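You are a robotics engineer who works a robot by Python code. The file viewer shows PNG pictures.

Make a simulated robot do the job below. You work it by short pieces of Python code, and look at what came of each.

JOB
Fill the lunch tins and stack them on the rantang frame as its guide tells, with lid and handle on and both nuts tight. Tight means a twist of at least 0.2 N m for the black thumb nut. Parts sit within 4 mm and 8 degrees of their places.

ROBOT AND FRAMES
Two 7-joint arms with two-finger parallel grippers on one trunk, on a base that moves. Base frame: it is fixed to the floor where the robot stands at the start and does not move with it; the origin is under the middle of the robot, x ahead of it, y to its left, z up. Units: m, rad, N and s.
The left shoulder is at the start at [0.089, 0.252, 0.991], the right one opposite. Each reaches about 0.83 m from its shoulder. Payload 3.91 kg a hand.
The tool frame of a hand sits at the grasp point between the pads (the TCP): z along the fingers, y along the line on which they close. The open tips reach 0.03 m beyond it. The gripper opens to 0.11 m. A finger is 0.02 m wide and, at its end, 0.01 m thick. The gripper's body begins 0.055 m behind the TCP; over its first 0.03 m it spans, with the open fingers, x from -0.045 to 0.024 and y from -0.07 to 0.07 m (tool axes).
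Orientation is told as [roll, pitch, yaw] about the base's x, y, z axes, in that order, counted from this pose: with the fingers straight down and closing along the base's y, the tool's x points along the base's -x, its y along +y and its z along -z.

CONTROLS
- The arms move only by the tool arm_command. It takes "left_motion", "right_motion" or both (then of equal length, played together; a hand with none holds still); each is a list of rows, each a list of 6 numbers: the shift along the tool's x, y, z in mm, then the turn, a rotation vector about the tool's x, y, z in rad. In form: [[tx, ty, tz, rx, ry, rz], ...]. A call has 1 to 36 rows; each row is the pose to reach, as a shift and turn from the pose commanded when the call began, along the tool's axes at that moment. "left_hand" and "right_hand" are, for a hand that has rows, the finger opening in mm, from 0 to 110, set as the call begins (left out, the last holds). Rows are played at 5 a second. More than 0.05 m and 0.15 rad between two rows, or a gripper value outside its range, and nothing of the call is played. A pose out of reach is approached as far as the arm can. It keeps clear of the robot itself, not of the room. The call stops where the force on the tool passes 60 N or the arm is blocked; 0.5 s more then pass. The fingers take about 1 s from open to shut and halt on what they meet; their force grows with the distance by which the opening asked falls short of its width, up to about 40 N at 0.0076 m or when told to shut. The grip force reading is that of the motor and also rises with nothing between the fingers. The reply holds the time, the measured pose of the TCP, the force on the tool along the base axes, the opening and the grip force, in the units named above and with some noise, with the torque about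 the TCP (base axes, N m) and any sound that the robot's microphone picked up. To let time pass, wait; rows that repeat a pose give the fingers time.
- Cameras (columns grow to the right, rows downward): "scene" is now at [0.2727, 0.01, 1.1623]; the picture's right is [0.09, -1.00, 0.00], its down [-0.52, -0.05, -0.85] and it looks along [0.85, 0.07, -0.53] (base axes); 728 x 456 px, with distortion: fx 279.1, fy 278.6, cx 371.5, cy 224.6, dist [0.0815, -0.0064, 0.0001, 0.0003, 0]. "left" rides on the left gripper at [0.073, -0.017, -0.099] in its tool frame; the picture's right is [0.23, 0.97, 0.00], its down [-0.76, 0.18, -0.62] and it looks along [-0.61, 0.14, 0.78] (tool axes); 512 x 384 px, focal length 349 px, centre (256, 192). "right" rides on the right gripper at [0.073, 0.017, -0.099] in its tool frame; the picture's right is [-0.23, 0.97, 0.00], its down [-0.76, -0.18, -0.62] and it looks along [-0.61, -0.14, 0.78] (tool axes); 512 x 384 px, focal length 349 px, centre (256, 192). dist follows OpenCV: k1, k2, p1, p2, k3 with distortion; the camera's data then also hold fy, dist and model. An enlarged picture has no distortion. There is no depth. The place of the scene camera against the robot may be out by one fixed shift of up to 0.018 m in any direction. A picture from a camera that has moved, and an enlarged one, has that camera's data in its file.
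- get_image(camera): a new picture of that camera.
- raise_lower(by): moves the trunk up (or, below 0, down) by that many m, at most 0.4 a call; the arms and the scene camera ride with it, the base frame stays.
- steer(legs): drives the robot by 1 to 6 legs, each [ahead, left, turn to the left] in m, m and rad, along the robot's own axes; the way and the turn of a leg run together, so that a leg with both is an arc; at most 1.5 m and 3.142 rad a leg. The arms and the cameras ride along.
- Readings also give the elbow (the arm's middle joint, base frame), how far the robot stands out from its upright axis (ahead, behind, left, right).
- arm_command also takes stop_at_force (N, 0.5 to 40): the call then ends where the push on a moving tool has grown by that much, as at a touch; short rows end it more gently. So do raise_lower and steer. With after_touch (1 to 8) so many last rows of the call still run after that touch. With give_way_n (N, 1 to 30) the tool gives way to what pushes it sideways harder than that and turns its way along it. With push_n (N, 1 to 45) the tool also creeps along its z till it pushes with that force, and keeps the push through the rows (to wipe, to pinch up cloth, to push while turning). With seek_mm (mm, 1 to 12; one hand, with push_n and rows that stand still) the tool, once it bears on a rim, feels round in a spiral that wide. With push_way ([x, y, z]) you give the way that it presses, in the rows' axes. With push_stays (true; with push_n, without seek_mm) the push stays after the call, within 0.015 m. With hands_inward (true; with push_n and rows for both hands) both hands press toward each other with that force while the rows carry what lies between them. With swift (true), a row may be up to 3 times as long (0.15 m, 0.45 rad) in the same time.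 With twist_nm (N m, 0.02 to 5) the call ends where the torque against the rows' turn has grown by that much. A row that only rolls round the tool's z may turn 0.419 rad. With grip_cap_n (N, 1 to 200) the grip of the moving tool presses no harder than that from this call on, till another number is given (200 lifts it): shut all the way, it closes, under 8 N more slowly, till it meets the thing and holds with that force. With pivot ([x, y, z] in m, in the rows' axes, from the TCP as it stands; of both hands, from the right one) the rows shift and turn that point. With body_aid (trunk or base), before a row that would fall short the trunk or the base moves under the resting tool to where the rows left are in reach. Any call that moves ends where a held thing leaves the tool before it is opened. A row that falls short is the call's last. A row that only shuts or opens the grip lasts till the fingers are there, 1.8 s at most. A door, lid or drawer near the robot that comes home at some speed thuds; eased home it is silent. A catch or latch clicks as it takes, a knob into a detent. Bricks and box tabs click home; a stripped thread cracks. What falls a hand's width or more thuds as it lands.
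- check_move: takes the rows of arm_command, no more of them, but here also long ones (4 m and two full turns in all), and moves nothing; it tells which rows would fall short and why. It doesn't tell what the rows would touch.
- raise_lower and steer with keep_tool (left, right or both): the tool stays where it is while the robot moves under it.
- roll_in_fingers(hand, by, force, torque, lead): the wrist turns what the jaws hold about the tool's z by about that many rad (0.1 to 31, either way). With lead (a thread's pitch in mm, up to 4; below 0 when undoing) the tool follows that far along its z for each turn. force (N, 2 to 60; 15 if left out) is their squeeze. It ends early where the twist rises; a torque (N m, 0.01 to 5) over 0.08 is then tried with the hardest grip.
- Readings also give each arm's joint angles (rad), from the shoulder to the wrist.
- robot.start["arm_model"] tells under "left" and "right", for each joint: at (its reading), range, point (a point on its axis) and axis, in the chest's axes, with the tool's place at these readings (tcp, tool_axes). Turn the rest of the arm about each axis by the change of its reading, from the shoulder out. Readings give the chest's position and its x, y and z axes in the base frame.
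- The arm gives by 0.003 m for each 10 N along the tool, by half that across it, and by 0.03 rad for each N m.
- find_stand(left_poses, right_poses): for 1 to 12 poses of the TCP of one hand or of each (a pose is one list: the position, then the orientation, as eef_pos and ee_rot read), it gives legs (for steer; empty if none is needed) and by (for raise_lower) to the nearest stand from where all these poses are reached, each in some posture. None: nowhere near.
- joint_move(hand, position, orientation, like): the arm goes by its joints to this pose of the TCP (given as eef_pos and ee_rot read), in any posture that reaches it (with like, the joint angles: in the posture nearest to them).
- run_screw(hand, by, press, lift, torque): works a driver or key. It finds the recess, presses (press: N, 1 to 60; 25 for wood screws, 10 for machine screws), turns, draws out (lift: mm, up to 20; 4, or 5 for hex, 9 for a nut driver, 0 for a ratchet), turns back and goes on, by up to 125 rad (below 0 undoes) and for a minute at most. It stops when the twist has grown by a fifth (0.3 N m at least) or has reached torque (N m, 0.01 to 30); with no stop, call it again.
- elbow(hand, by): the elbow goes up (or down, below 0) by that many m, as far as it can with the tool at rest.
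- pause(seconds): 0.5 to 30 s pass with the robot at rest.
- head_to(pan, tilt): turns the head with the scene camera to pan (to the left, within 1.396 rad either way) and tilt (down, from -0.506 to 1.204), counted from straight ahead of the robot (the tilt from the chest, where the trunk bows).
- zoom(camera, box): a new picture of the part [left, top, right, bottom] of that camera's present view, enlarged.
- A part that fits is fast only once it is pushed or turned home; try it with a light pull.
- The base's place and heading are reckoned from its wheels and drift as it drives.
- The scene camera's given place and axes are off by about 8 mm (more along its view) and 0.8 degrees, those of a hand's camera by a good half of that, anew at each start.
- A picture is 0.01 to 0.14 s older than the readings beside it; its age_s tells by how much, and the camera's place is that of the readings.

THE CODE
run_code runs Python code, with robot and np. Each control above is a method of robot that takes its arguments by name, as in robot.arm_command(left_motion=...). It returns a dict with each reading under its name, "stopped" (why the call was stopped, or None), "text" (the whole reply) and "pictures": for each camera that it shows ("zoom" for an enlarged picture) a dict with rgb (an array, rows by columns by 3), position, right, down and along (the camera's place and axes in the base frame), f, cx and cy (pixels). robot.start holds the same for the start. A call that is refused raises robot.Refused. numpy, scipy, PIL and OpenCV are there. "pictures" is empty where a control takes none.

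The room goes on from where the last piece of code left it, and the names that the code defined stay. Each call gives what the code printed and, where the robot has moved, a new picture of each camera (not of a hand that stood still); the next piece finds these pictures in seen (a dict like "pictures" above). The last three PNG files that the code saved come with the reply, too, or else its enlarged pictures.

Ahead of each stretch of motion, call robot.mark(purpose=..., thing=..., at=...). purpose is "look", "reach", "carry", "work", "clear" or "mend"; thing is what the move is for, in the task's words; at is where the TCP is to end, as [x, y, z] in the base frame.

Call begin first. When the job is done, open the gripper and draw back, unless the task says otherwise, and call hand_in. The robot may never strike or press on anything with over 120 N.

Request:
begin()

```text
The code runs in /workdir/runs/start0.
time: 0.0
left_eef_pos: [0.4823, 0.2179, 1.0436]
left_ee_rot: [0.0, -0.003, 0.002]
left_force: [0.2, -0.2, 0.4]
left_ft_torque: [0.02, 0.01, 0.02]
left_grip_width: 0.11
left_finger_force: 0.1
left_joint angles: [2.564, 0.73, -1.307, 1.726, -1.196, 2.011, -2.023]
left_elbow: [0.3399, 0.4508, 1.0935]
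right_eef_pos: [0.3978, -0.1679, 1.1391]
right_ee_rot: [0.0, 0.001, -0.003]
right_force: [0.1, 0.0, -0.4]
right_ft_torque: [-0.03, -0.01, 0.0]
right_grip_width: 0.1096
right_finger_force: 0.0
right_joint angles: [2.908, 0.625, -1.4, 1.71, 2.281, -2.011, 1.306]
right_elbow: [0.3027, -0.4242, 1.1799]
trunk travel left (down, up): [-0.25, 0.264]
robot x, y, heading: [0.0001, 0.0017, -0.003]
stands out: [0.531, 0.321, 0.526, 0.493]
chest position: [0.0735, 0.0002, 1.0037]
chest axes: [[0.8068, 0.0, -0.5908], [0.0, 1.0, 0.0], [0.5908, 0.0, 0.8068]]
head pan, tilt: [0.087, 0.553]
at 0 s; pictures: scene, right, left
```

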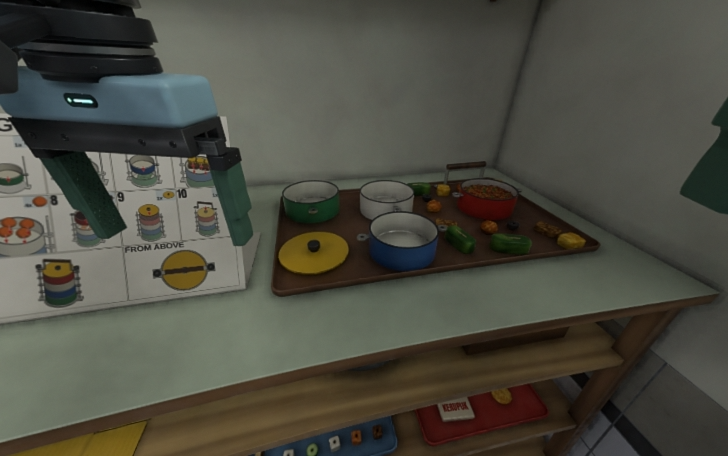

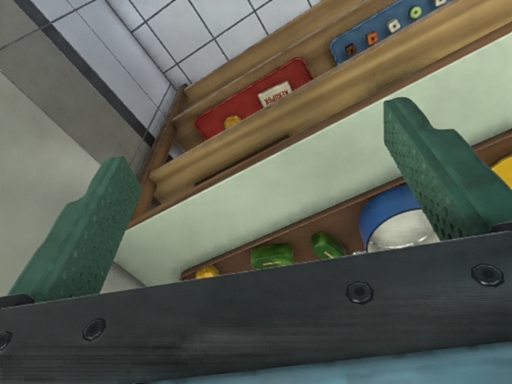

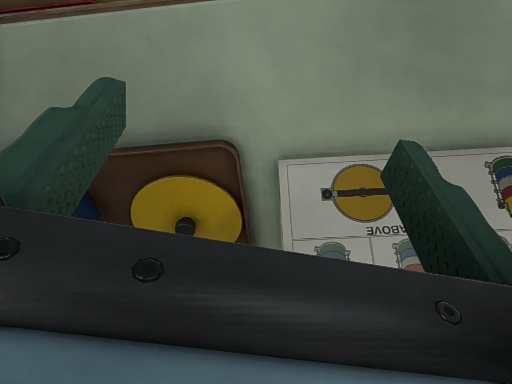

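```python
import json
print({k:v for k,v in robot.start.items() if k not in('pictures','text')})
for k,p in robot.start['pictures'].items():
    print(k,{a:b for a,b in p.items() if a!='rgb'})
from PIL import Image
def save(p,name,scale=1):
    im=Image.fromarray(np.asarray(p['rgb'] if isinstance(p,dict) else p).astype(np.uint8))
    if scale!=1: im=im.resize((int(im.width*scale),int(im.height*scale)),Image.LANCZOS)
    im.save(name)
z1=robot.zoom(camera='scene',box=[260,140,620,320])
print(z1['text'])
z2=robot.zoom(camera='scene',box=[0,100,280,330])
```

```text
{'stopped': None, 'time': 0.0, 'left_eef_pos': [0.4823, 0.2179, 1.0436], 'left_ee_rot': [0.0, -0.003, 0.002], 'left_force': [0.2, -0.2, 0.4], 'left_ft_torque': [0.02, 0.01, 0.02], 'left_grip_width': 0.11, 'left_finger_force': 0.1, 'left_joint angles': [2.564, 0.73, -1.307, 1.726, -1.196, 2.011, -2.023], 'left_elbow': [0.3399, 0.4508, 1.0935], 'right_eef_pos': [0.3978, -0.1679, 1.1391], 'right_ee_rot': [0.0, 0.001, -0.003], 'right_force': [0.1, 0.0, -0.4], 'right_ft_torque': [-0.03, -0.01, 0.0], 'right_grip_width': 0.1096, 'right_finger_force': 0.0, 'right_joint angles': [2.908, 0.625, -1.4, 1.71, 2.281, -2.011, 1.306], 'right_elbow': [0.3027, -0.4242, 1.1799], 'trunk travel left (down, up)': [-0.25, 0.264], 'robot x, y, heading': [0.0001, 0.0017, -0.003], 'stands out': [0.531, 0.321, 0.526, 0.493], 'chest position': [0.0735, 0.0002, 1.0037], 'chest axes': [[0.8068, 0.0, -0.5908], [0.0, 1.0, 0.0], [0.5908, 0.0, 0.8068]], 'head pan, tilt': [0.087, 0.553], 'arm_model': {'left': {'at': [2.56476, 0.7299, -1.30638, 1.72648, -1.19503, 2.00992, -2.02249], 'range': [[-1.15192, 2.96706], [-0.40143, 2.56563], [-2.56563, 2.56563], [0.03491, 2.51327], [-2.86234, 2.86234], [-2.00713, 2.00713], [-3.00197, 3.00197]], 'point':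 [[0.02, 0.182, 0.0], [0.02, 0.252, 0.0], [0.0606, 0.3186, 0.0624], [0.1592, 0.4523, 0.2284], [0.1785, 0.3887, 0.3067], [0.1926, 0.2186, 0.4272], [0.2252, 0.2187, 0.3829]], 'axis': [[0.0, -1.0, 0.0], [-0.8382, 0.0, 0.5454], [-0.4065, -0.6668, -0.6247], [0.9041, -0.1948, -0.3804], [-0.0673, 0.8141, -0.5768], [0.7243, 0.4375, 0.5329], [-0.5925, -0.0004, 0.8056]], 'slides': [False, False, False, False, False, False, False], 'tcp': [0.3051, 0.2187, 0.2742], 'tool_axes': [[-0.8056, -0.001, -0.5925], [-0.0011, 1.0, -0.0003], [0.5925, 0.0004, -0.8056]]}, 'right': {'at': [2.90772, 0.6243, -1.39923, 1.7099, 2.28167, -2.0101, 1.30481], 'range': [[-1.15192, 2.96706], [-0.40143, 2.56563], [-2.56563, 2.56563], [0.03491, 2.51327], [-2.86234, 2.86234], [-2.00713, 2.00713], [-3.00197, 3.00197]], 'point': [[0.02, -0.182, 0.0], [0.02, -0.252, 0.0], [0.0388, -0.3104, 0.0788], [0.0816, -0.4225, 0.2807], [0.0813, -0.3508, 0.3543], [0.0691, -0.1685, 0.4555], [0.1016, -0.1685, 0.4111]], 'axis': [[0.0, -1.0, 0.0], [0.9728, 0.0, -0.2318], [0.1881, -0.5845, 0.7893], [-0.9816, -0.1386, 0.1313], [-0.0584, 0.8728, 0.4846], [0.7783, -0.2643, 0.5696], [0.5907, 0.0004, -0.8069]], 'slides': [False, False, False, False, False, False, False], 'tcp': [0.1814, -0.1684, 0.3022], 'tool_axes': [[-0.8069, 0.0015, -0.5907], [0.001, 1.0, 0.0012], [0.5907, 0.0004, -0.8069]]}}}
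scene {'position': array([0.2727, 0.01  , 1.1623]), 'right': array([ 0.0876, -0.9962,  0.    ]), 'down': array([-0.5232, -0.046 , -0.851 ]), 'along': array([ 0.8477,  0.0745, -0.5252]), 'f': 279.1, 'cx': 371.5, 'cy': 224.6, 'fy': 278.6, 'dist': array([ 0.0815, -0.0064,  0.0001,  0.0003,  0.    ]), 'model': 'radial', 'age_s': 0.034}
right {'position': array([ 0.3262, -0.1514,  1.2383]), 'right': array([2.280e-01, 9.737e-01, 2.000e-04]), 'down': array([ 0.7618, -0.1786,  0.6227]), 'along': array([ 0.6063, -0.1418, -0.7825]), 'f': 348.9, 'cx': 256.0, 'cy': 192.0, 'age_s': 0.023}
left {'position': array([0.4082, 0.2038, 1.1421]), 'right': array([-2.287e-01,  9.735e-01,  5.000e-04]), 'down': array([0.7607, 0.1784, 0.6241]), 'along': array([ 0.6075,  0.1431, -0.7813]), 'f': 348.9, 'cx': 256.0, 'cy': 192.0, 'age_s': 0.031}
2.11 times; it has an f, cx and cy of its own
at 0 s; pictures: 002_zoom.png, 003_zoom.png
```

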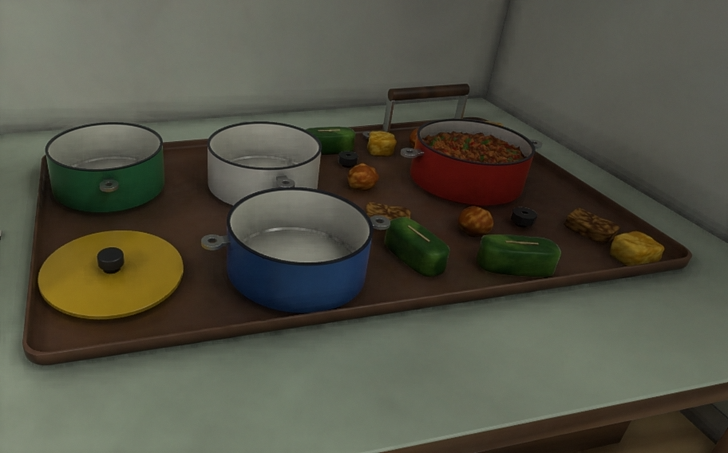

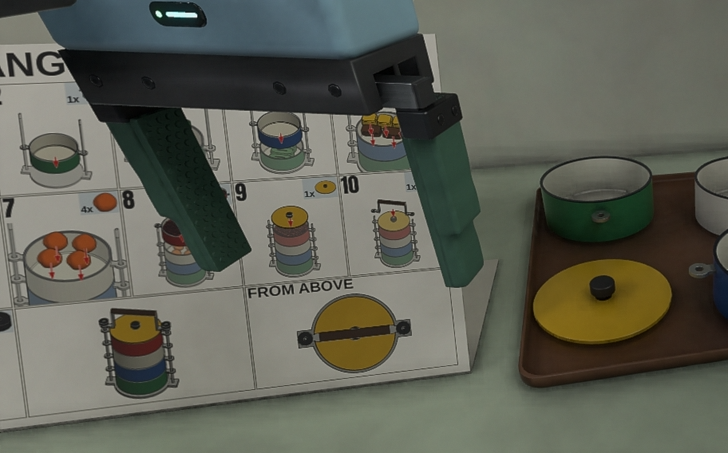

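```python
robot.mark(purpose='look',thing='guide and rantang frame',at=[0.4823,0.2179,1.0436])
r=robot.head_to(pan=0.75,tilt=0.5)
print(r['text'])
```

```text
time: 1.5
left_eef_pos: [0.4823, 0.2179, 1.0435]
left_ee_rot: [0.0, -0.003, 0.002]
left_force: [-0.2, 0.0, 1.2]
left_ft_torque: [0.02, 0.0, 0.01]
left_grip_width: 0.11
left_finger_force: 0.0
left_joint angles: [2.564, 0.73, -1.307, 1.726, -1.196, 2.011, -2.023]
left_elbow: [0.3399, 0.4508, 1.0935]
right_eef_pos: [0.3978, -0.1679, 1.1391]
right_ee_rot: [0.0, 0.001, -0.003]
right_force: [0.9, 0.5, 0.4]
right_ft_torque: [0.01, 0.01, 0.03]
right_grip_width: 0.1096
right_finger_force: 0.0
right_joint angles: [2.908, 0.625, -1.4, 1.71, 2.281, -2.011, 1.306]
right_elbow: [0.3027, -0.4242, 1.1799]
trunk travel left (down, up): [-0.25, 0.264]
robot x, y, heading: [0.0001, 0.0017, -0.003]
stands out: [0.531, 0.321, 0.526, 0.493]
chest position: [0.0735, 0.0002, 1.0037]
chest axes: [[0.8068, 0.0, -0.5908], [0.0, 1.0, 0.0], [0.5908, 0.0, 0.8068]]
head pan, tilt: [0.752, 0.499]
at 1 s; pictures: scene
```

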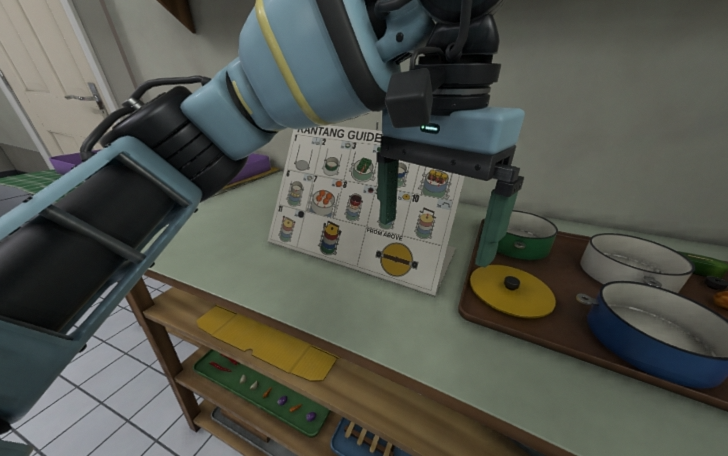

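```python
z=robot.zoom(camera='scene',box=[260,115,470,300])
z=robot.zoom(camera='scene',box=[275,125,390,200])
z=robot.zoom(camera='scene',box=[265,170,385,265])
```

```text
at 1 s; pictures: 006_zoom.png, 007_zoom.png, 008_zoom.png
```

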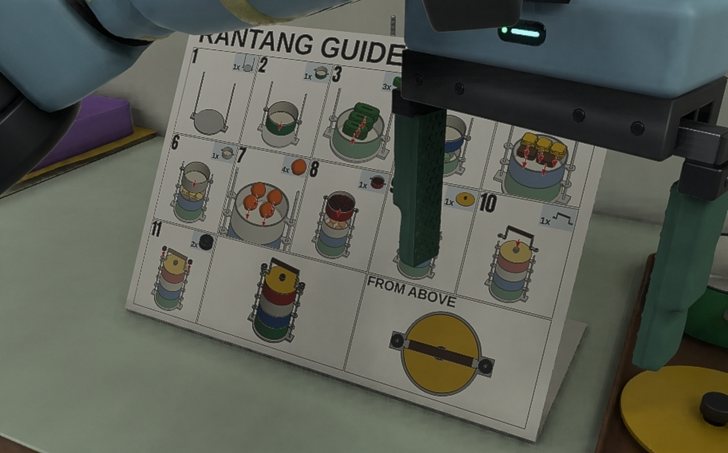

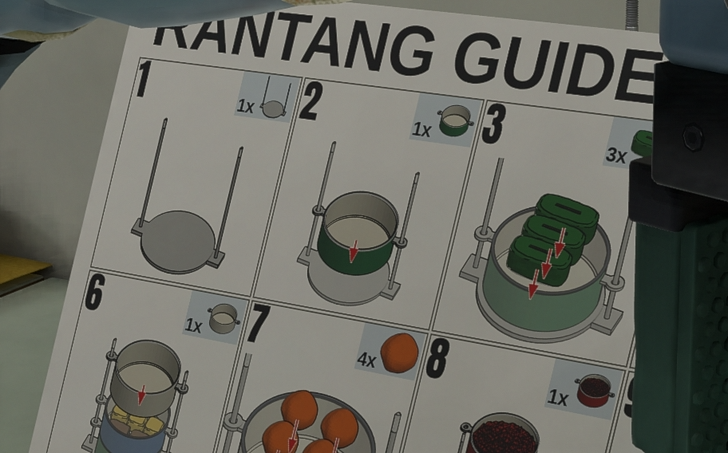

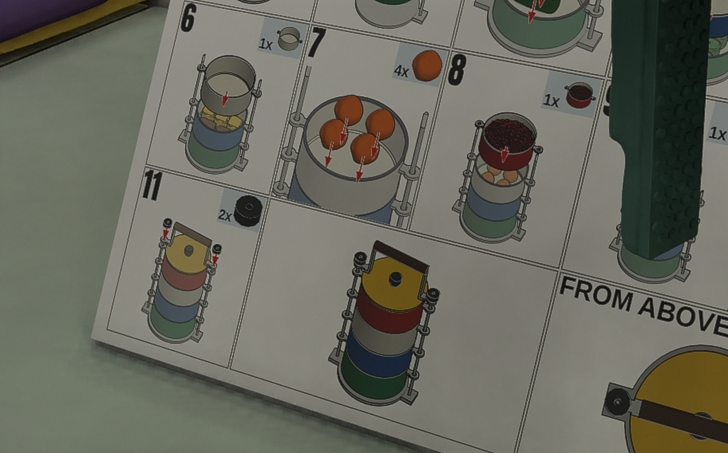

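```python
import cv2
from scipy.spatial.transform import Rotation as Rot
def ray(p,u,v):
    f=p['f']; fy=p.get('fy',f)
    if 'dist' in p and p['dist'] is not None and np.any(p['dist']):
        K=np.array([[f,0,p['cx']],[0,fy,p['cy']],[0,0,1.]])
        x,y=cv2.undistortPoints(np.array([[[u,v]]],float),K,np.array(p['dist'],float))[0,0]
    else:
        x,y=(u-p['cx'])/f,(v-p['cy'])/fy
    d=np.array(p['along'])+x*np.array(p['right'])+y*np.array(p['down'])
    return np.array(p['position'],float),d/np.linalg.norm(d)
def proj(p,X):
    X=np.atleast_2d(np.array(X,float)); d=X-np.array(p['position'])
    z=d@np.array(p['along']); x=d@np.array(p['right'])/z; y=d@np.array(p['down'])/z
    if 'dist' in p and p['dist'] is not None and np.any(p['dist']):
        k1,k2,p1,p2,k3=p['dist']; r2=x*x+y*y; s=1+k1*r2+k2*r2*r2+k3*r2**3
        x,y=x*s+2*p1*x*y+p2*(r2+2*x*x), y*s+p1*(r2+2*y*y)+2*p2*x*y
    return np.stack([p['cx']+p['f']*x,p['cy']+p.get('fy',p['f'])*y],-1).squeeze()
def onz(p,u,v,z):
    o,d=ray(p,u,v); return o+d*(z-o[2])/d[2]
def tri(*obs):
    A=np.zeros((3,3));b=np.zeros(3)
    for p,u,v in obs:
        o,d=ray(p,u,v); M=np.eye(3)-np.outer(d,d); A+=M;b+=M@o
    X=np.linalg.solve(A,b)
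    res=[np.linalg.norm(np.cross(X-ray(p,u,v)[0],ray(p,u,v)[1])) for p,u,v in obs]
    return X.round(4),np.round(res,4)
S0=robot.start['pictures']['scene'];L0=robot.start['pictures']['left'];R0=robot.start['pictures']['right']
S1=seen['scene']
print('knob',tri((S0,314,243),(L0,185,227),(S1,512,281)))
print('tray corner',tri((S0,275,294),(L0,233,141)))
print('guide corner',tri((S0,246,288),(L0,279,160),(S1,436,294)))
print('green parcel',tri((S0,511,243),(R0,272,256)))
print('yellow',tri((S0,571,240),(R0,207,272)))
print(S1['position'])
```

```text
knob (array([0.767 , 0.1829, 0.7946]), array([0.0052, 0.0049, 0.0028]))
tray corner (array([0.6275, 0.2229, 0.7776]), array([0.0057, 0.0057]))
guide corner (array([0.6417, 0.2816, 0.7772]), array([0.0031, 0.0077, 0.005 ]))
green parcel (array([ 0.787 , -0.2345,  0.8221]), array([0.0076, 0.0076]))
yellow (array([ 0.8131, -0.3626,  0.8169]), array([0.0047, 0.0047]))
[0.2439 0.0792 1.1685]
at 1 s; pictures: none, as the robot has not moved
```

```python
def ortho(p,z,x0,x1,y0,y1,res=0.001):
    xs=np.arange(x1,x0,-res); ys=np.arange(y1,y0,-res)
    XX,YY=np.meshgrid(xs,ys,indexing='ij')
    P=np.stack([XX.ravel(),YY.ravel(),np.full(XX.size,z)],1)
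    uv=proj(p,P).astype(np.float32)
    front=((P-p['position'])@p['along'])>0.02
    uv[~front]=-10
    return cv2.remap(np.asarray(p['rgb']),uv[:,0].reshape(XX.shape),uv[:,1].reshape(XX.shape),cv2.INTER_CUBIC)
def grid(im,x0,x1,y0,y1,res,step=0.1):
    im=im.copy()
    for x in np.arange(np.ceil(x0/step)*step,x1,step):
        r=int((x1-x)/res); cv2.line(im,(0,r),(im.shape[1],r),(255,255,0),1); cv2.putText(im,'%.2f'%x,(2,r-2),0,0.4,(255,255,255),1)
    for y in np.arange(np.ceil(y0/step)*step,y1,step):
        c=int((y1-y)/res); cv2.line(im,(c,0),(c,im.shape[0]),(255,255,0),1); cv2.putText(im,'%.2f'%y,(c+2,12),0,0.4,(255,255,255),1)
    return im
a=ortho(S0,0.775,0.3,1.3,-0.8,0.6,0.0015); save(grid(a,0.3,1.3,-0.8,0.6,0.0015),'o0.png')
a=ortho(S1,0.775,0.2,1.3,-0.2,1.4,0.0017); save(grid(a,0.2,1.3,-0.2,1.4,0.0017),'o1.png')
z=robot.zoom(camera='scene',box=[340,90,420,140]); save(z['pictures']['zoom'],'z.png')
```

```text
at 1 s; pictures: o0.png, o1.png, z.png
```

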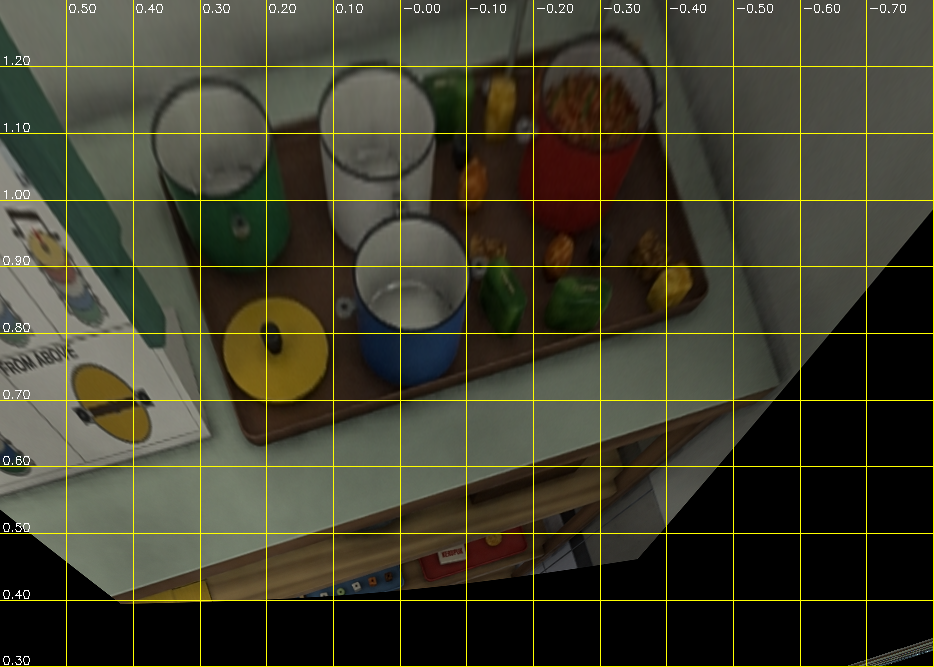

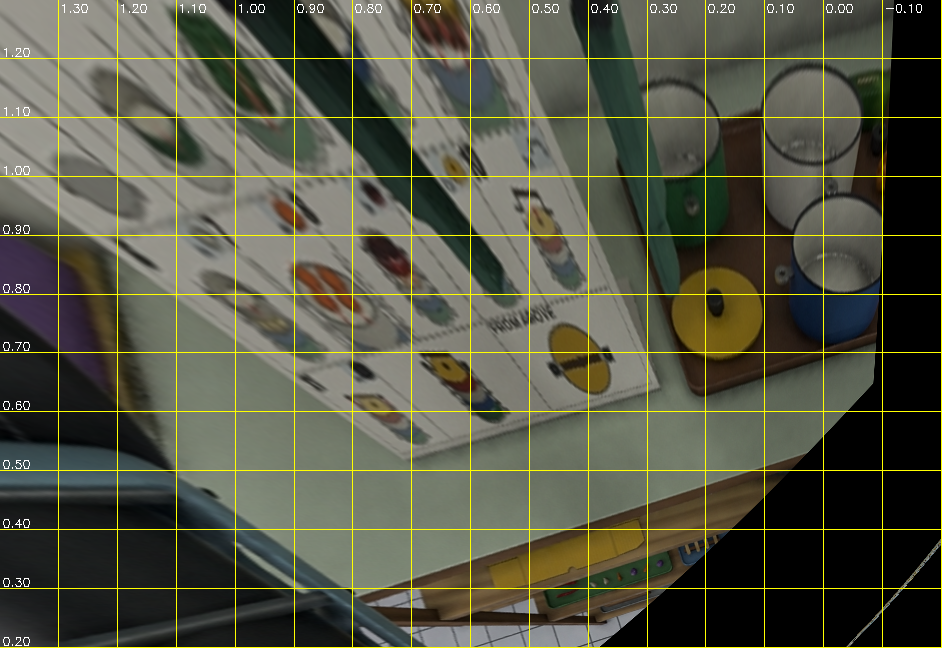

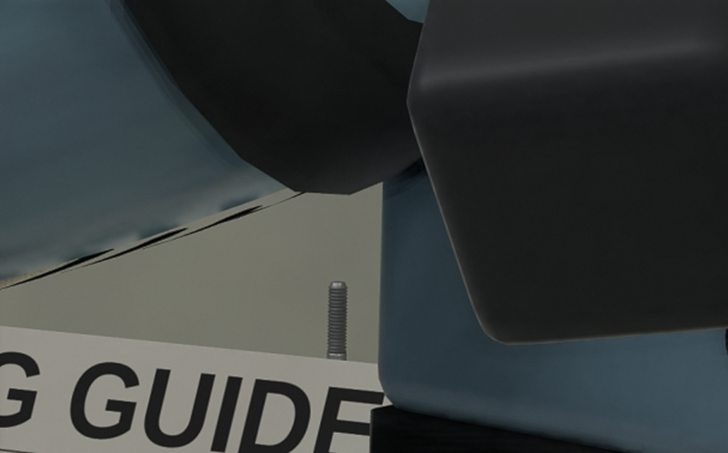

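```python
robot.mark(purpose='look',thing='guide and rantang frame',at=[0.4823,0.2179,1.2436])
r=robot.raise_lower(by=0.2)
print(r['text'])
```

```text
time: 4.5
left_eef_pos: [0.4821, 0.2182, 1.242]
left_ee_rot: [0.0, -0.005, 0.0]
left_force: [0.2, 0.6, -0.4]
left_ft_torque: [-0.04, 0.0, 0.03]
left_grip_width: 0.11
left_finger_force: 0.0
left_joint angles: [2.286, 0.661, -1.34, 1.56, -1.274, 2.007, -2.145]
left_elbow: [0.309, 0.4353, 1.294]
right_eef_pos: [0.3997, -0.1681, 1.3398]
right_ee_rot: [-0.001, 0.009, 0.0]
right_force: [-0.1, 0.3, -1.0]
right_ft_torque: [-0.02, -0.05, 0.0]
right_grip_width: 0.1096
right_finger_force: 0.1
right_joint angles: [2.625, 0.576, -1.466, 1.567, 2.211, -2.016, 1.175]
right_elbow: [0.276, -0.407, 1.3806]
trunk travel left (down, up): [-0.45, 0.064]
robot x, y, heading: [0.0002, 0.0017, -0.003]
stands out: [0.533, 0.28, 0.508, 0.478]
chest position: [0.0292, 0.0004, 1.1983]
chest axes: [[0.9345, 0.0, -0.3558], [0.0, 1.0, -0.0001], [0.3558, 0.0001, 0.9345]]
head pan, tilt: [0.752, 0.499]
at 4 s; pictures: scene, right, left
```

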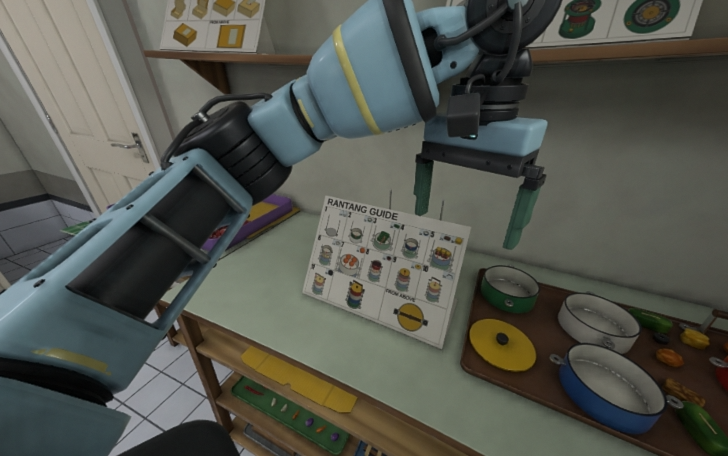

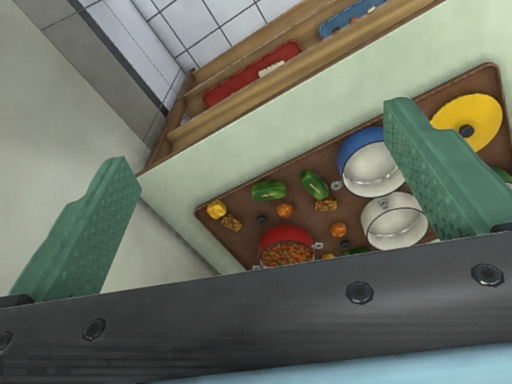

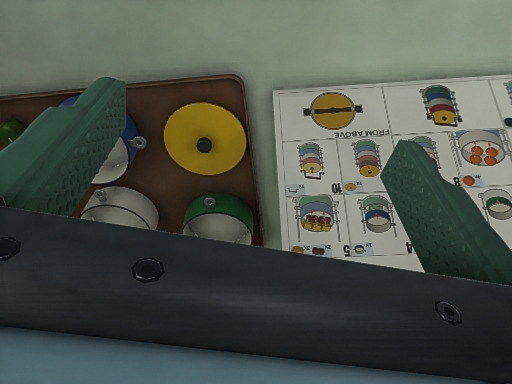

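```python
S2=seen['scene'];L2=seen['left'];R2=seen['right']
z=robot.zoom(camera='scene',box=[295,180,485,355]); Z2a=z['pictures']['zoom']
z=robot.zoom(camera='scene',box=[365,205,475,280])
z=robot.zoom(camera='left',box=[275,180,405,265]); save(np.rot90(z['pictures']['zoom']['rgb'],2),'zl.png')
save(Z2a,'za.png')
z=robot.zoom(camera='scene',box=[365,205,475,280]); save(z['pictures']['zoom'],'zb.png')
```

```text
at 4 s; pictures: zl.png, za.png, zb.png
```

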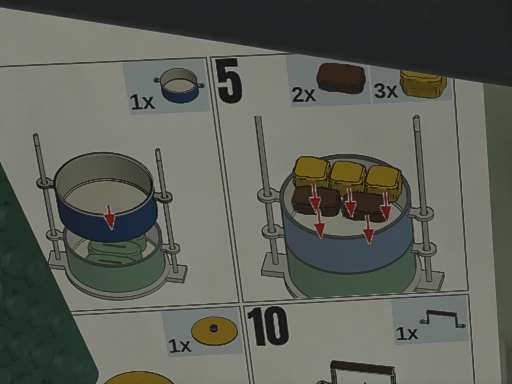

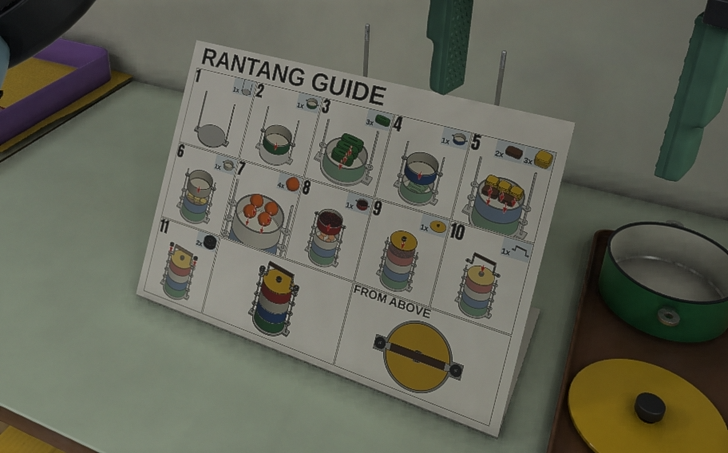

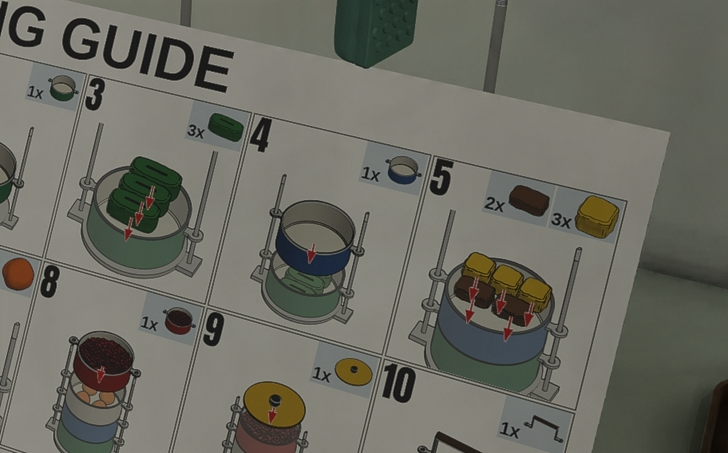

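```python
import glob,os
print(sorted(glob.glob('*')))
z=robot.zoom(camera='scene',box=[375,180,455,230]); Z2r=z['pictures']['zoom']; save(Z2r,'a.png')
z=robot.zoom(camera='right',box=[190,130,440,290]); ZR2=z['pictures']['zoom']; save(np.rot90(ZR2['rgb'],2),'b.png',1.5)
z=robot.zoom(camera='scene',box=[560,270,728,456]); save(z['pictures']['zoom'],'c.png')
print({a:b for a,b in Z2r.items() if a!='rgb'})
```

```text
['now.json', 'o0.png', 'o1.png', 'pics', 'printed.txt', 'z.png', 'za.png', 'zb.png', 'zl.png']
{'position': array([0.1705, 0.0794, 1.3825]), 'right': array([ 6.832e-01, -7.303e-01, -2.000e-04]), 'down': array([-0.3496, -0.3268, -0.8781]), 'along': array([ 0.6412,  0.5999, -0.4785]), 'f': 2530.8, 'cx': -27.6, 'cy': 404.3, 'age_s': 0.026}
at 4 s; pictures: a.png, b.png, c.png
```

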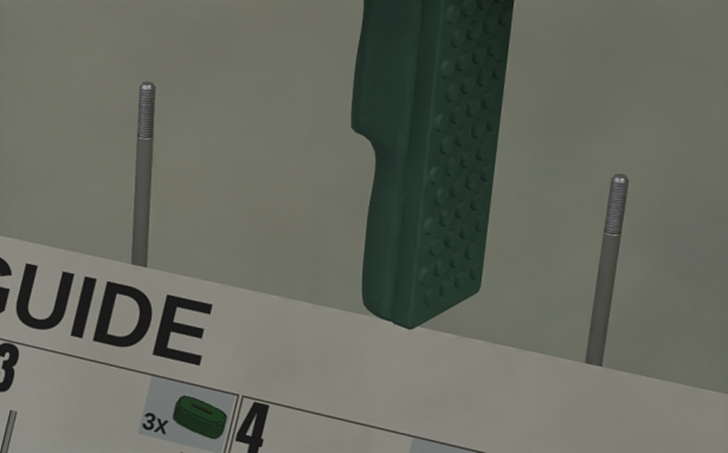

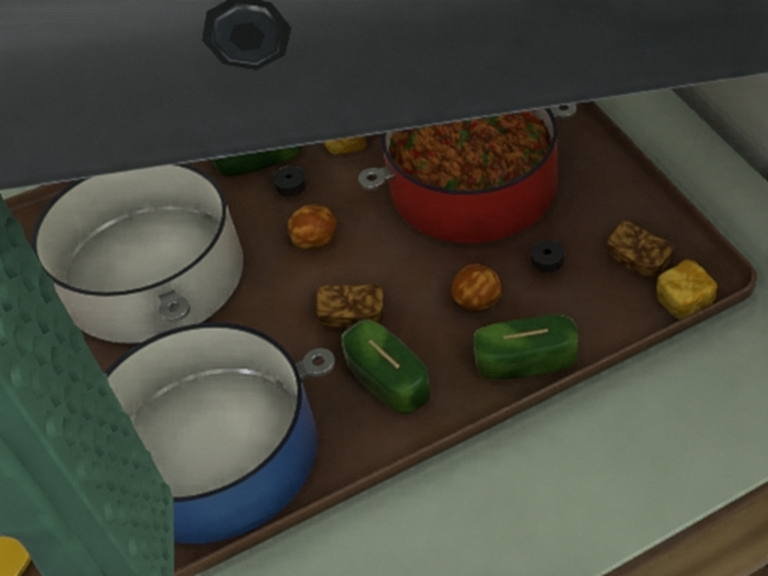

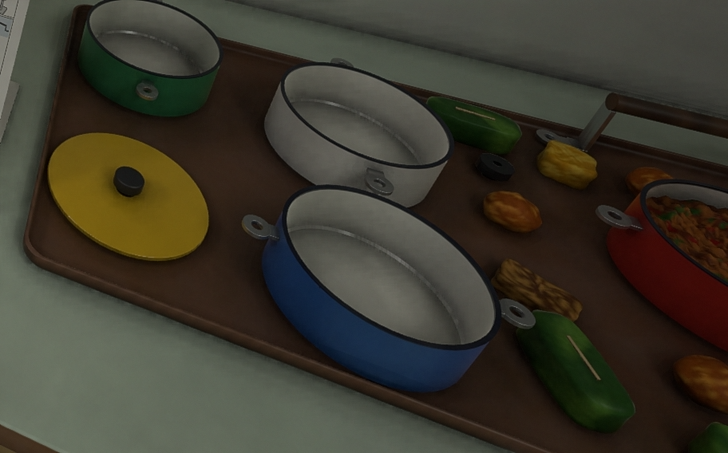

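```python
print(sorted(glob.glob('pics/*')))
print(open('now.json').read()[:600])
```

```text
['pics/000_left.json', 'pics/000_left.png', 'pics/000_right.json', 'pics/000_right.png', 'pics/000_scene.json', 'pics/000_scene.png', 'pics/001_left.json', 'pics/001_left.png', 'pics/001_right.json', 'pics/001_right.png', 'pics/001_scene.json', 'pics/001_scene.png', 'pics/002_zoom.json', 'pics/002_zoom.png', 'pics/003_zoom.json', 'pics/003_zoom.png', 'pics/005_left.json', 'pics/005_left.png', 'pics/005_right.json', 'pics/005_right.png', 'pics/005_scene.json', 'pics/005_scene.png', 'pics/006_zoom.json', 'pics/006_zoom.png', 'pics/007_zoom.json', 'pics/007_zoom.png', 'pics/008_zoom.json', 'pics/008_zoom.png', 'pics/009_zoom.json', 'pics/009_zoom.png', 'pics/011_left.json', 'pics/011_left.png', 'pics/011_right.json', 'pics/011_right.png', 'pics/011_scene.json', 'pics/011_scene.png', 'pics/012_zoom.json', 'pics/012_zoom.png', 'pics/013_zoom.json', 'pics/013_zoom.png', 'pics/014_zoom.json', 'pics/014_zoom.png', 'pics/015_zoom.json', 'pics/015_zoom.png', 'pics/016_zoom.json', 'pics/016_zoom.png', 'pics/017_zoom.json', 'pics/017_zoom.png', 'pics/018_zoom.json', 'pics/018_zoom.png']
{"scene": "pics/011_scene", "right": "pics/011_right", "left": "pics/011_left"}
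at 4 s; pictures: none, as the robot has not moved
```

```python
def load(n):
    d=json.load(open(f'pics/{n}.json'))
    d={k:(np.array(v) if isinstance(v,list) else v) for k,v in d.items()}
    d['rgb']=np.array(Image.open(f'pics/{n}.png').convert('RGB'))
    return d
Z1r=load('009_zoom'); Z1g=load('006_zoom')
print({a:b for a,b in Z1r.items() if a!='rgb'})
print('left rod tip',tri((Z1r,338,282),(Z2r,148,82)))
print('guide TL',tri((Z2a,197,41),(Z1g,188,33)))
print('guide BL',tri((Z2a,137,293),(Z1g,127,308)))
print('guide BR',tri((Z2a,498,436),(Z1g,535,441)))
print('guide back R',tri((Z2a,540,310),(Z1g,587,323)))
print('guide TR',tri((Z2a,574,122),(S0,227,117)))
print('knob',tri((Z2a,651,403),(Z1g,718,403),(L2,204,146)))
for z in (1.04,1.05,1.06): print(z,onz(Z2r,148,82,z),onz(Z2r,620,175,z))
```

```text
{'position': array([0.2439, 0.0792, 1.1685]), 'right': array([ 0.6832, -0.7303,  0.    ]), 'down': array([-0.3492, -0.3266, -0.8783]), 'along': array([ 0.6414,  0.6   , -0.4781]), 'f': 2561.7, 'cx': 286.9, 'cy': 1219.7, 'age_s': 0.015}
left rod tip (array([0.8383, 0.6161, 1.0492]), array([0.0012, 0.0012]))
guide TL (array([0.6654, 0.7462, 1.0391]), array([0.0047, 0.0047]))
guide BL (array([0.5022, 0.6739, 0.7973]), array([0.0016, 0.0016]))
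guide BR (array([0.6138, 0.2648, 0.8027]), array([0.0009, 0.0009]))
guide back R (array([0.7879, 0.3155, 0.8039]), array([0.001, 0.001]))
guide TR (array([0.7632, 0.3052, 1.0587]), array([0.0044, 0.0044]))
knob (array([0.7521, 0.1814, 0.8001]), array([0.0042, 0.0045, 0.0062]))
1.04 [0.85526837 0.63127368 1.04      ] [0.89817461 0.45936345 1.04      ]
1.05 [0.83527513 0.61516058 1.05      ] [0.87692863 0.44826963 1.05      ]
1.06 [0.81528189 0.59904748 1.06      ] [0.85568266 0.4371758  1.06      ]
at 4 s; pictures: none, as the robot has not moved
```

```python
def fs(**k):
    try:
        r=robot.find_stand(**k); return r['text']
    except robot.Refused as e: return 'REF '+str(e)
print(fs(left_poses=[[0.856,0.53,0.82,0,0,0.3],[0.856,0.53,1.12,0,0,0.3]]))
print(fs(left_poses=[[0.856,0.53,0.82,0,0,0.3],[0.856,0.53,1.12,0,0,0.3],[0.93,0.23,0.82,0,0,0.3]]))
print(fs(left_poses=[[0.856,0.53,0.82,0,0,0.3],[0.856,0.53,1.12,0,0,0.3],[1.05,-0.1,0.8,0,0,0.3]]))
print(fs(right_poses=[[1.05,-0.1,0.8,0,0,0.3],[1.1,-0.25,0.8,0,0,0.3]]))
print(fs(right_poses=[[1.05,-0.1,0.8,0,0,0.3],[1.1,-0.25,0.8,0,0,0.3]],left_poses=[[0.856,0.53,0.82,0,0,0.3],[0.856,0.53,1.12,0,0,0.3]]))
print(fs(right_poses=[[1.05,-0.1,0.8,0,-0.5,0.3],[1.1,-0.25,0.8,0,-0.5,0.3]],left_poses=[[0.856,0.53,0.82,0,-0.3,0.3],[0.856,0.53,1.12,0,-0.3,0.3]]))
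```

```text
legs: [[0.15, 0.225, 0.0], [0.0, 0.0, -1.047]]
by: 0.0
legs: [[0.15, 0.225, 0.0], [0.0, 0.0, -1.047]]
by: -0.1
legs: None
by: None
legs: [[0.3, -0.225, 0.0], [0.0, 0.0, 1.047]]
by: -0.2
legs: None
by: None
legs: None
by: None
at 4 s; pictures: scene
```

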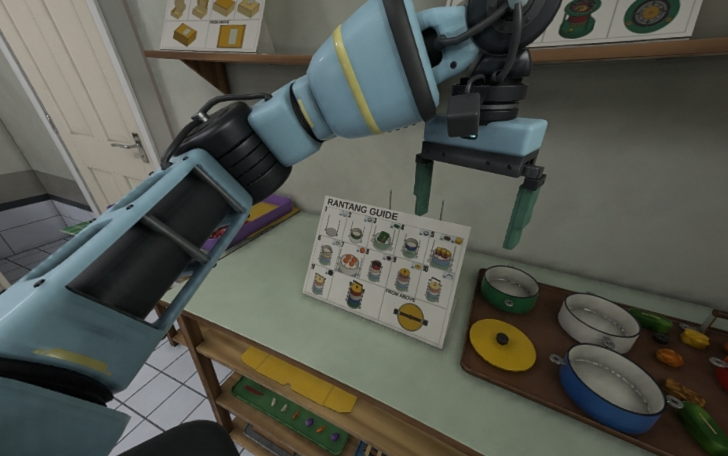

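```python
import time
print('guide corner L',tri((L0,279,160),(L2,273,90)))
print('knob L',tri((L0,185,227),(L2,204,146)))
print('yellow R',tri((R0,207,272),(R2,216,210)))
print('parcel R',tri((R0,272,256),(R2,269,190)))
save(np.hstack([L0['rgb'],L2['rgb']]),'a.png',1.5)
save(S0,'b.png',2); save(S2,'c.png',2)
```

```text
guide corner L (array([0.6195, 0.2809, 0.8032]), array([0.0001, 0.0001]))
knob L (array([0.7414, 0.1874, 0.8142]), array([0.0005, 0.0005]))
yellow R (array([ 0.8653, -0.3818,  0.7777]), array([0.0004, 0.0004]))
parcel R (array([ 0.8034, -0.234 ,  0.8167]), array([0.0006, 0.0006]))
at 4 s; pictures: a.png, b.png, c.png
```

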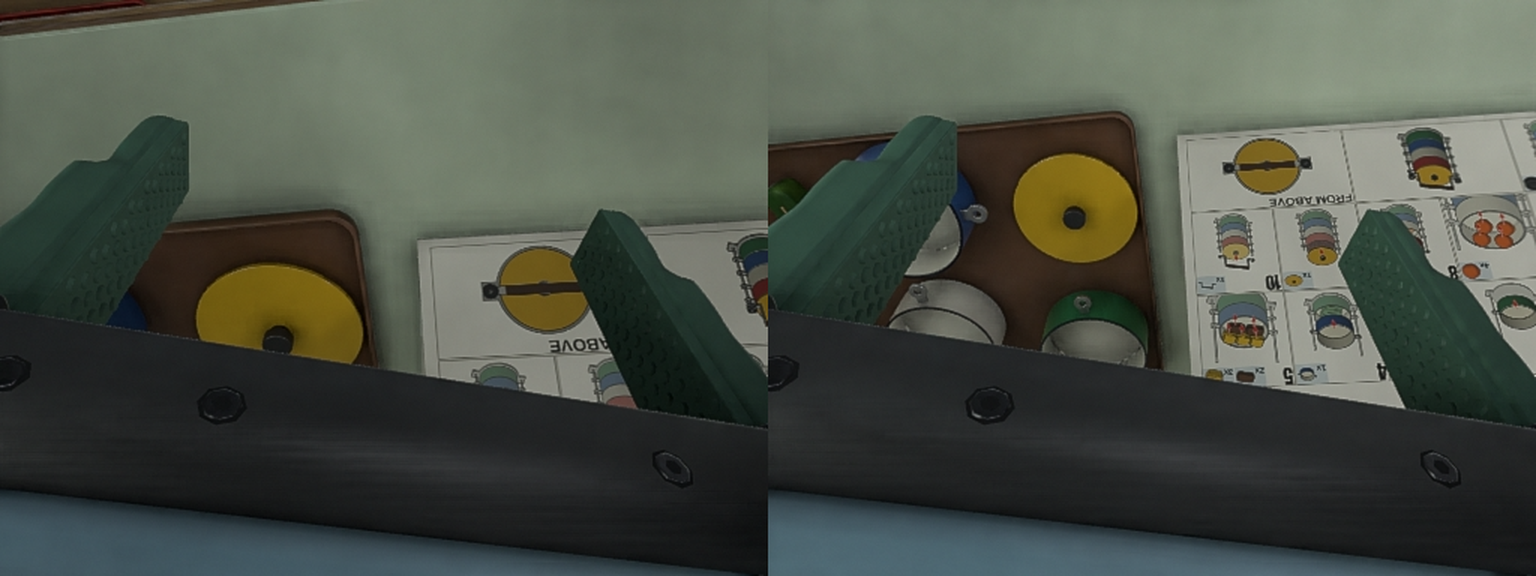

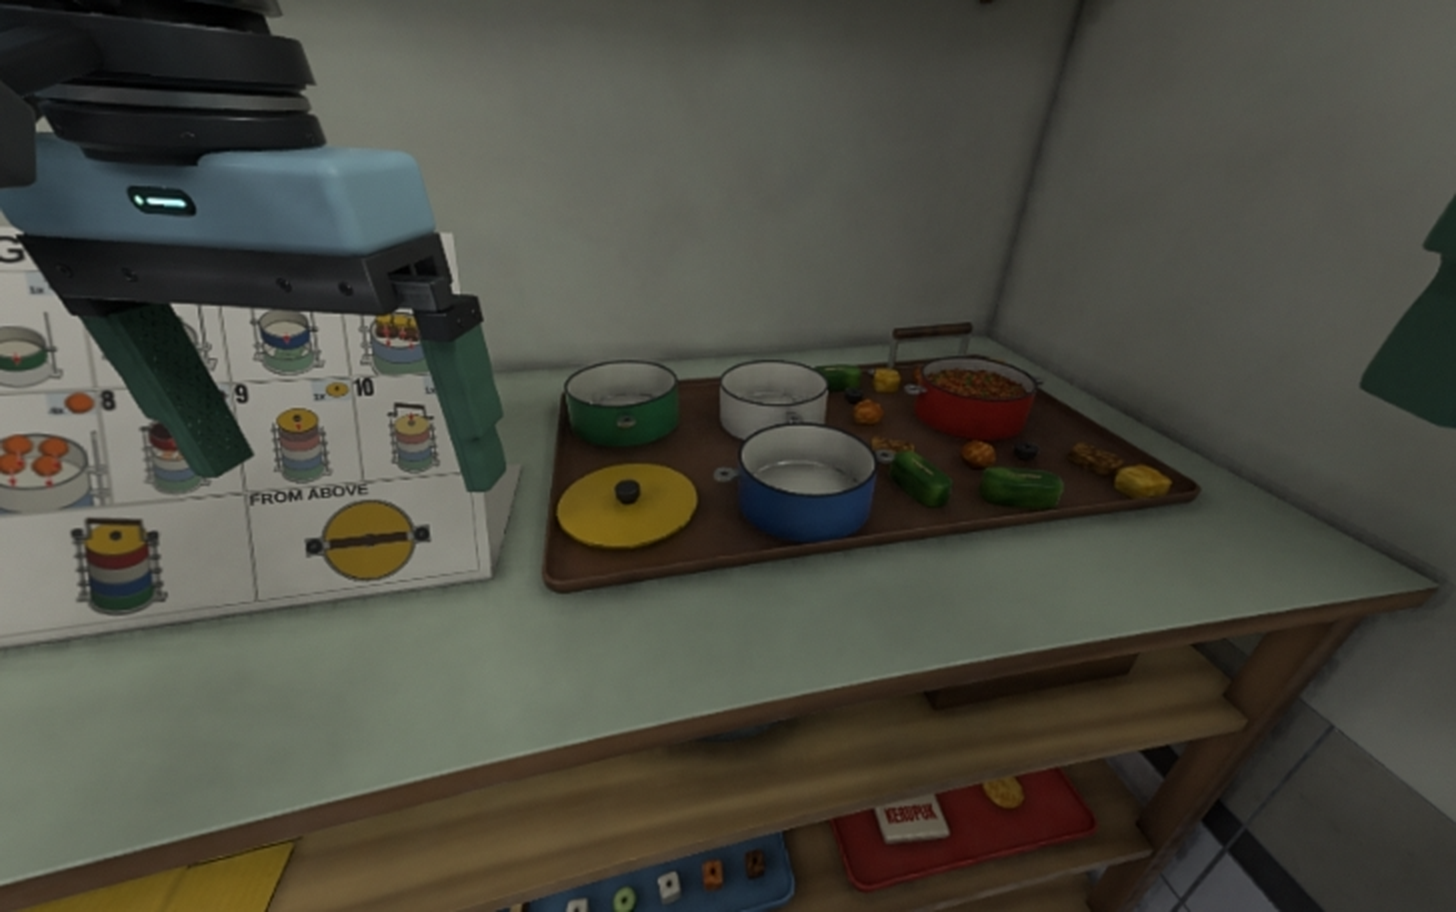

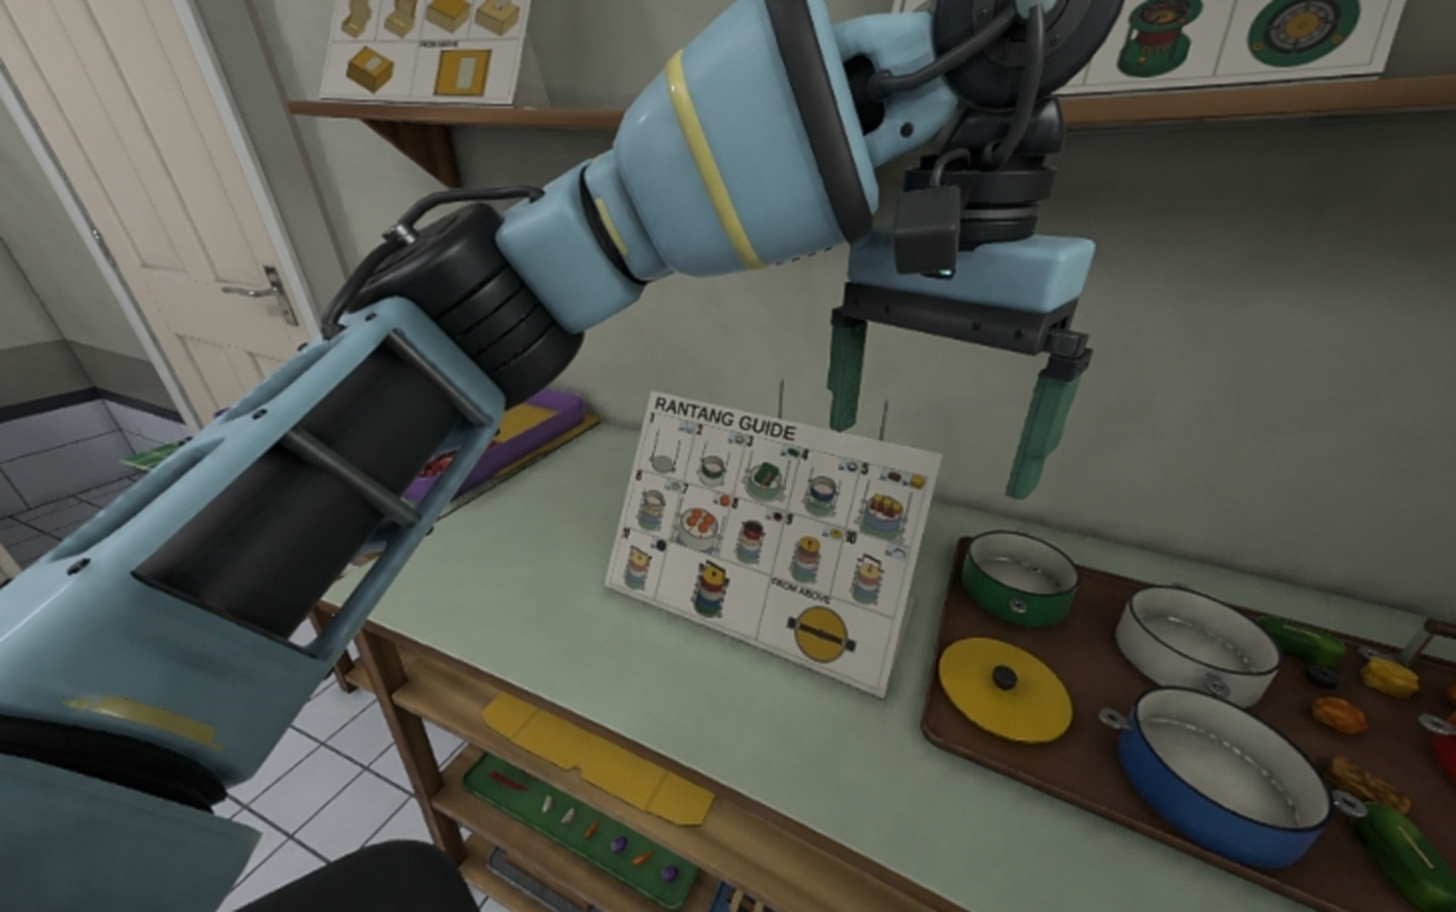

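```python
ZT=0.80
a=onz(S0,719,294,ZT); b=onz(S0,0,440,ZT); c=onz(S2,162,298,ZT)
print('front R',a,'front',b,'front L',c)
d=c-a; th=np.arctan2(-d[0],d[1]); print('normal',th, np.arctan2(-(b-a)[0],(b-a)[1]))
TH=0.30
def uv(X): 
    X=np.array(X,float); c,s=np.cos(TH),np.sin(TH); return np.array([c*X[0]+s*X[1],-s*X[0]+c*X[1],*X[2:]]).round(4)
def xy(U): 
    U=np.array(U,float); c,s=np.cos(TH),np.sin(TH); return np.array([c*U[0]-s*U[1],s*U[0]+c*U[1],*U[2:]])
print(uv(a),uv(b),uv(c))
print('back corner',uv(onz(S0,494,169,ZT)),'back',uv(onz(S0,260,186,ZT)),uv(onz(S2,600,278,ZT)),uv(onz(S2,310,213,ZT)))
print('wall floor',uv(onz(S0,610,415,0.0)),uv(onz(S0,655,455,0.0)))
print('tray',[uv(onz(S0,*p,ZT+0.012)) for p in [(273,290),(599,243),(480,178),(281,193)]])
for n,p in dict(rodL=[0.8383,0.6161,1.0492],rodR=[0.877,0.448,1.05],gTL=[0.6654, 0.7462, 1.0391],gTR=[0.7632, 0.3052, 1.0587],gBL=[0.5022, 0.6739, 0.7973],gBR=[0.6138, 0.2648, 0.8027],gback=[0.7879, 0.3155, 0.8039]).items(): print(n,uv(p))
# shelf: bracket foot on wall
def onu(p,a,b,u):
    o,d=ray(p,a,b); o=uv(o); n=np.array([np.cos(TH),np.sin(TH),0]); t=(u-o[0])/(d@n); return uv(np.array(p['position'])+t*d)
for u in (0.9,0.95,1.0): print('shelf front',u,onu(S2,145,55,u),onu(S2,540,63,u),onu(S2,727,53,u))
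print('bracket',onu(S2,228,92,1.13),onu(S2,222,62,1.13),onu(S0,493,0,1.13))
print(tri((S2,228,92),(S1,197,33)))
```

```text
front R [ 0.69061813 -0.52729993  0.8       ] front [0.39897722 0.4083373  0.8       ] front L [0.22217516 0.94708864 0.8       ]
normal 0.30763350528676736 0.30215858593729716
[ 0.5039 -0.7078  0.8   ] [0.5018 0.2722 0.8   ] [0.4921 0.8391 0.8   ]
back corner [ 1.1144 -0.7002  0.8   ] back [1.1363 0.0981 0.8   ] [ 1.1453 -0.2988  0.8   ] [1.1244 0.8026 0.8   ]
wall floor [ 0.6339 -1.036   0.    ] [ 0.5162 -1.0666  0.    ]
tray [array([0.6449, 0.0195, 0.812 ]), array([ 0.6482, -0.6356,  0.812 ]), array([ 1.0243, -0.5919,  0.812 ]), array([1.0442, 0.0288, 0.812 ])]
rodL [0.9829 0.3408 1.0492]
rodR [0.9702 0.1688 1.05  ]
gTL [0.8562 0.5162 1.0391]
gTR [0.8193 0.066  1.0587]
gBL [0.6789 0.4954 0.7973]
gBR [0.6646 0.0716 0.8027]
gback [0.8459 0.0686 0.8039]
shelf front 0.9 [0.9    1.2298 1.4052] [0.9    0.0153 1.3863] [ 0.9    -0.2214  1.3855]
shelf front 0.95 [0.95   1.3142 1.4067] [0.95   0.0146 1.3865] [ 0.95   -0.2387  1.3857]
shelf front 1.0 [1.     1.3985 1.4083] [1.     0.0139 1.3868] [ 1.     -0.256   1.3859]
bracket [1.13   1.1597 1.2909] [1.13   1.1512 1.397 ] [ 1.13   -0.5787  1.2565]
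(array([0.81  , 1.6068, 1.2809]), array([0.0044, 0.0044]))
at 4 s; pictures: none, as the robot has not moved
```

```python
save(np.rot90(R0['rgb'],2),'a.png',2); save(np.rot90(R2['rgb'],2),'b.png',2)
z=robot.zoom(camera='scene',box=[230,0,590,260]); ZA=z['pictures']['zoom']; save(ZA,'c.png',1.6)
```

```text
at 4 s; pictures: a.png, b.png, c.png
```

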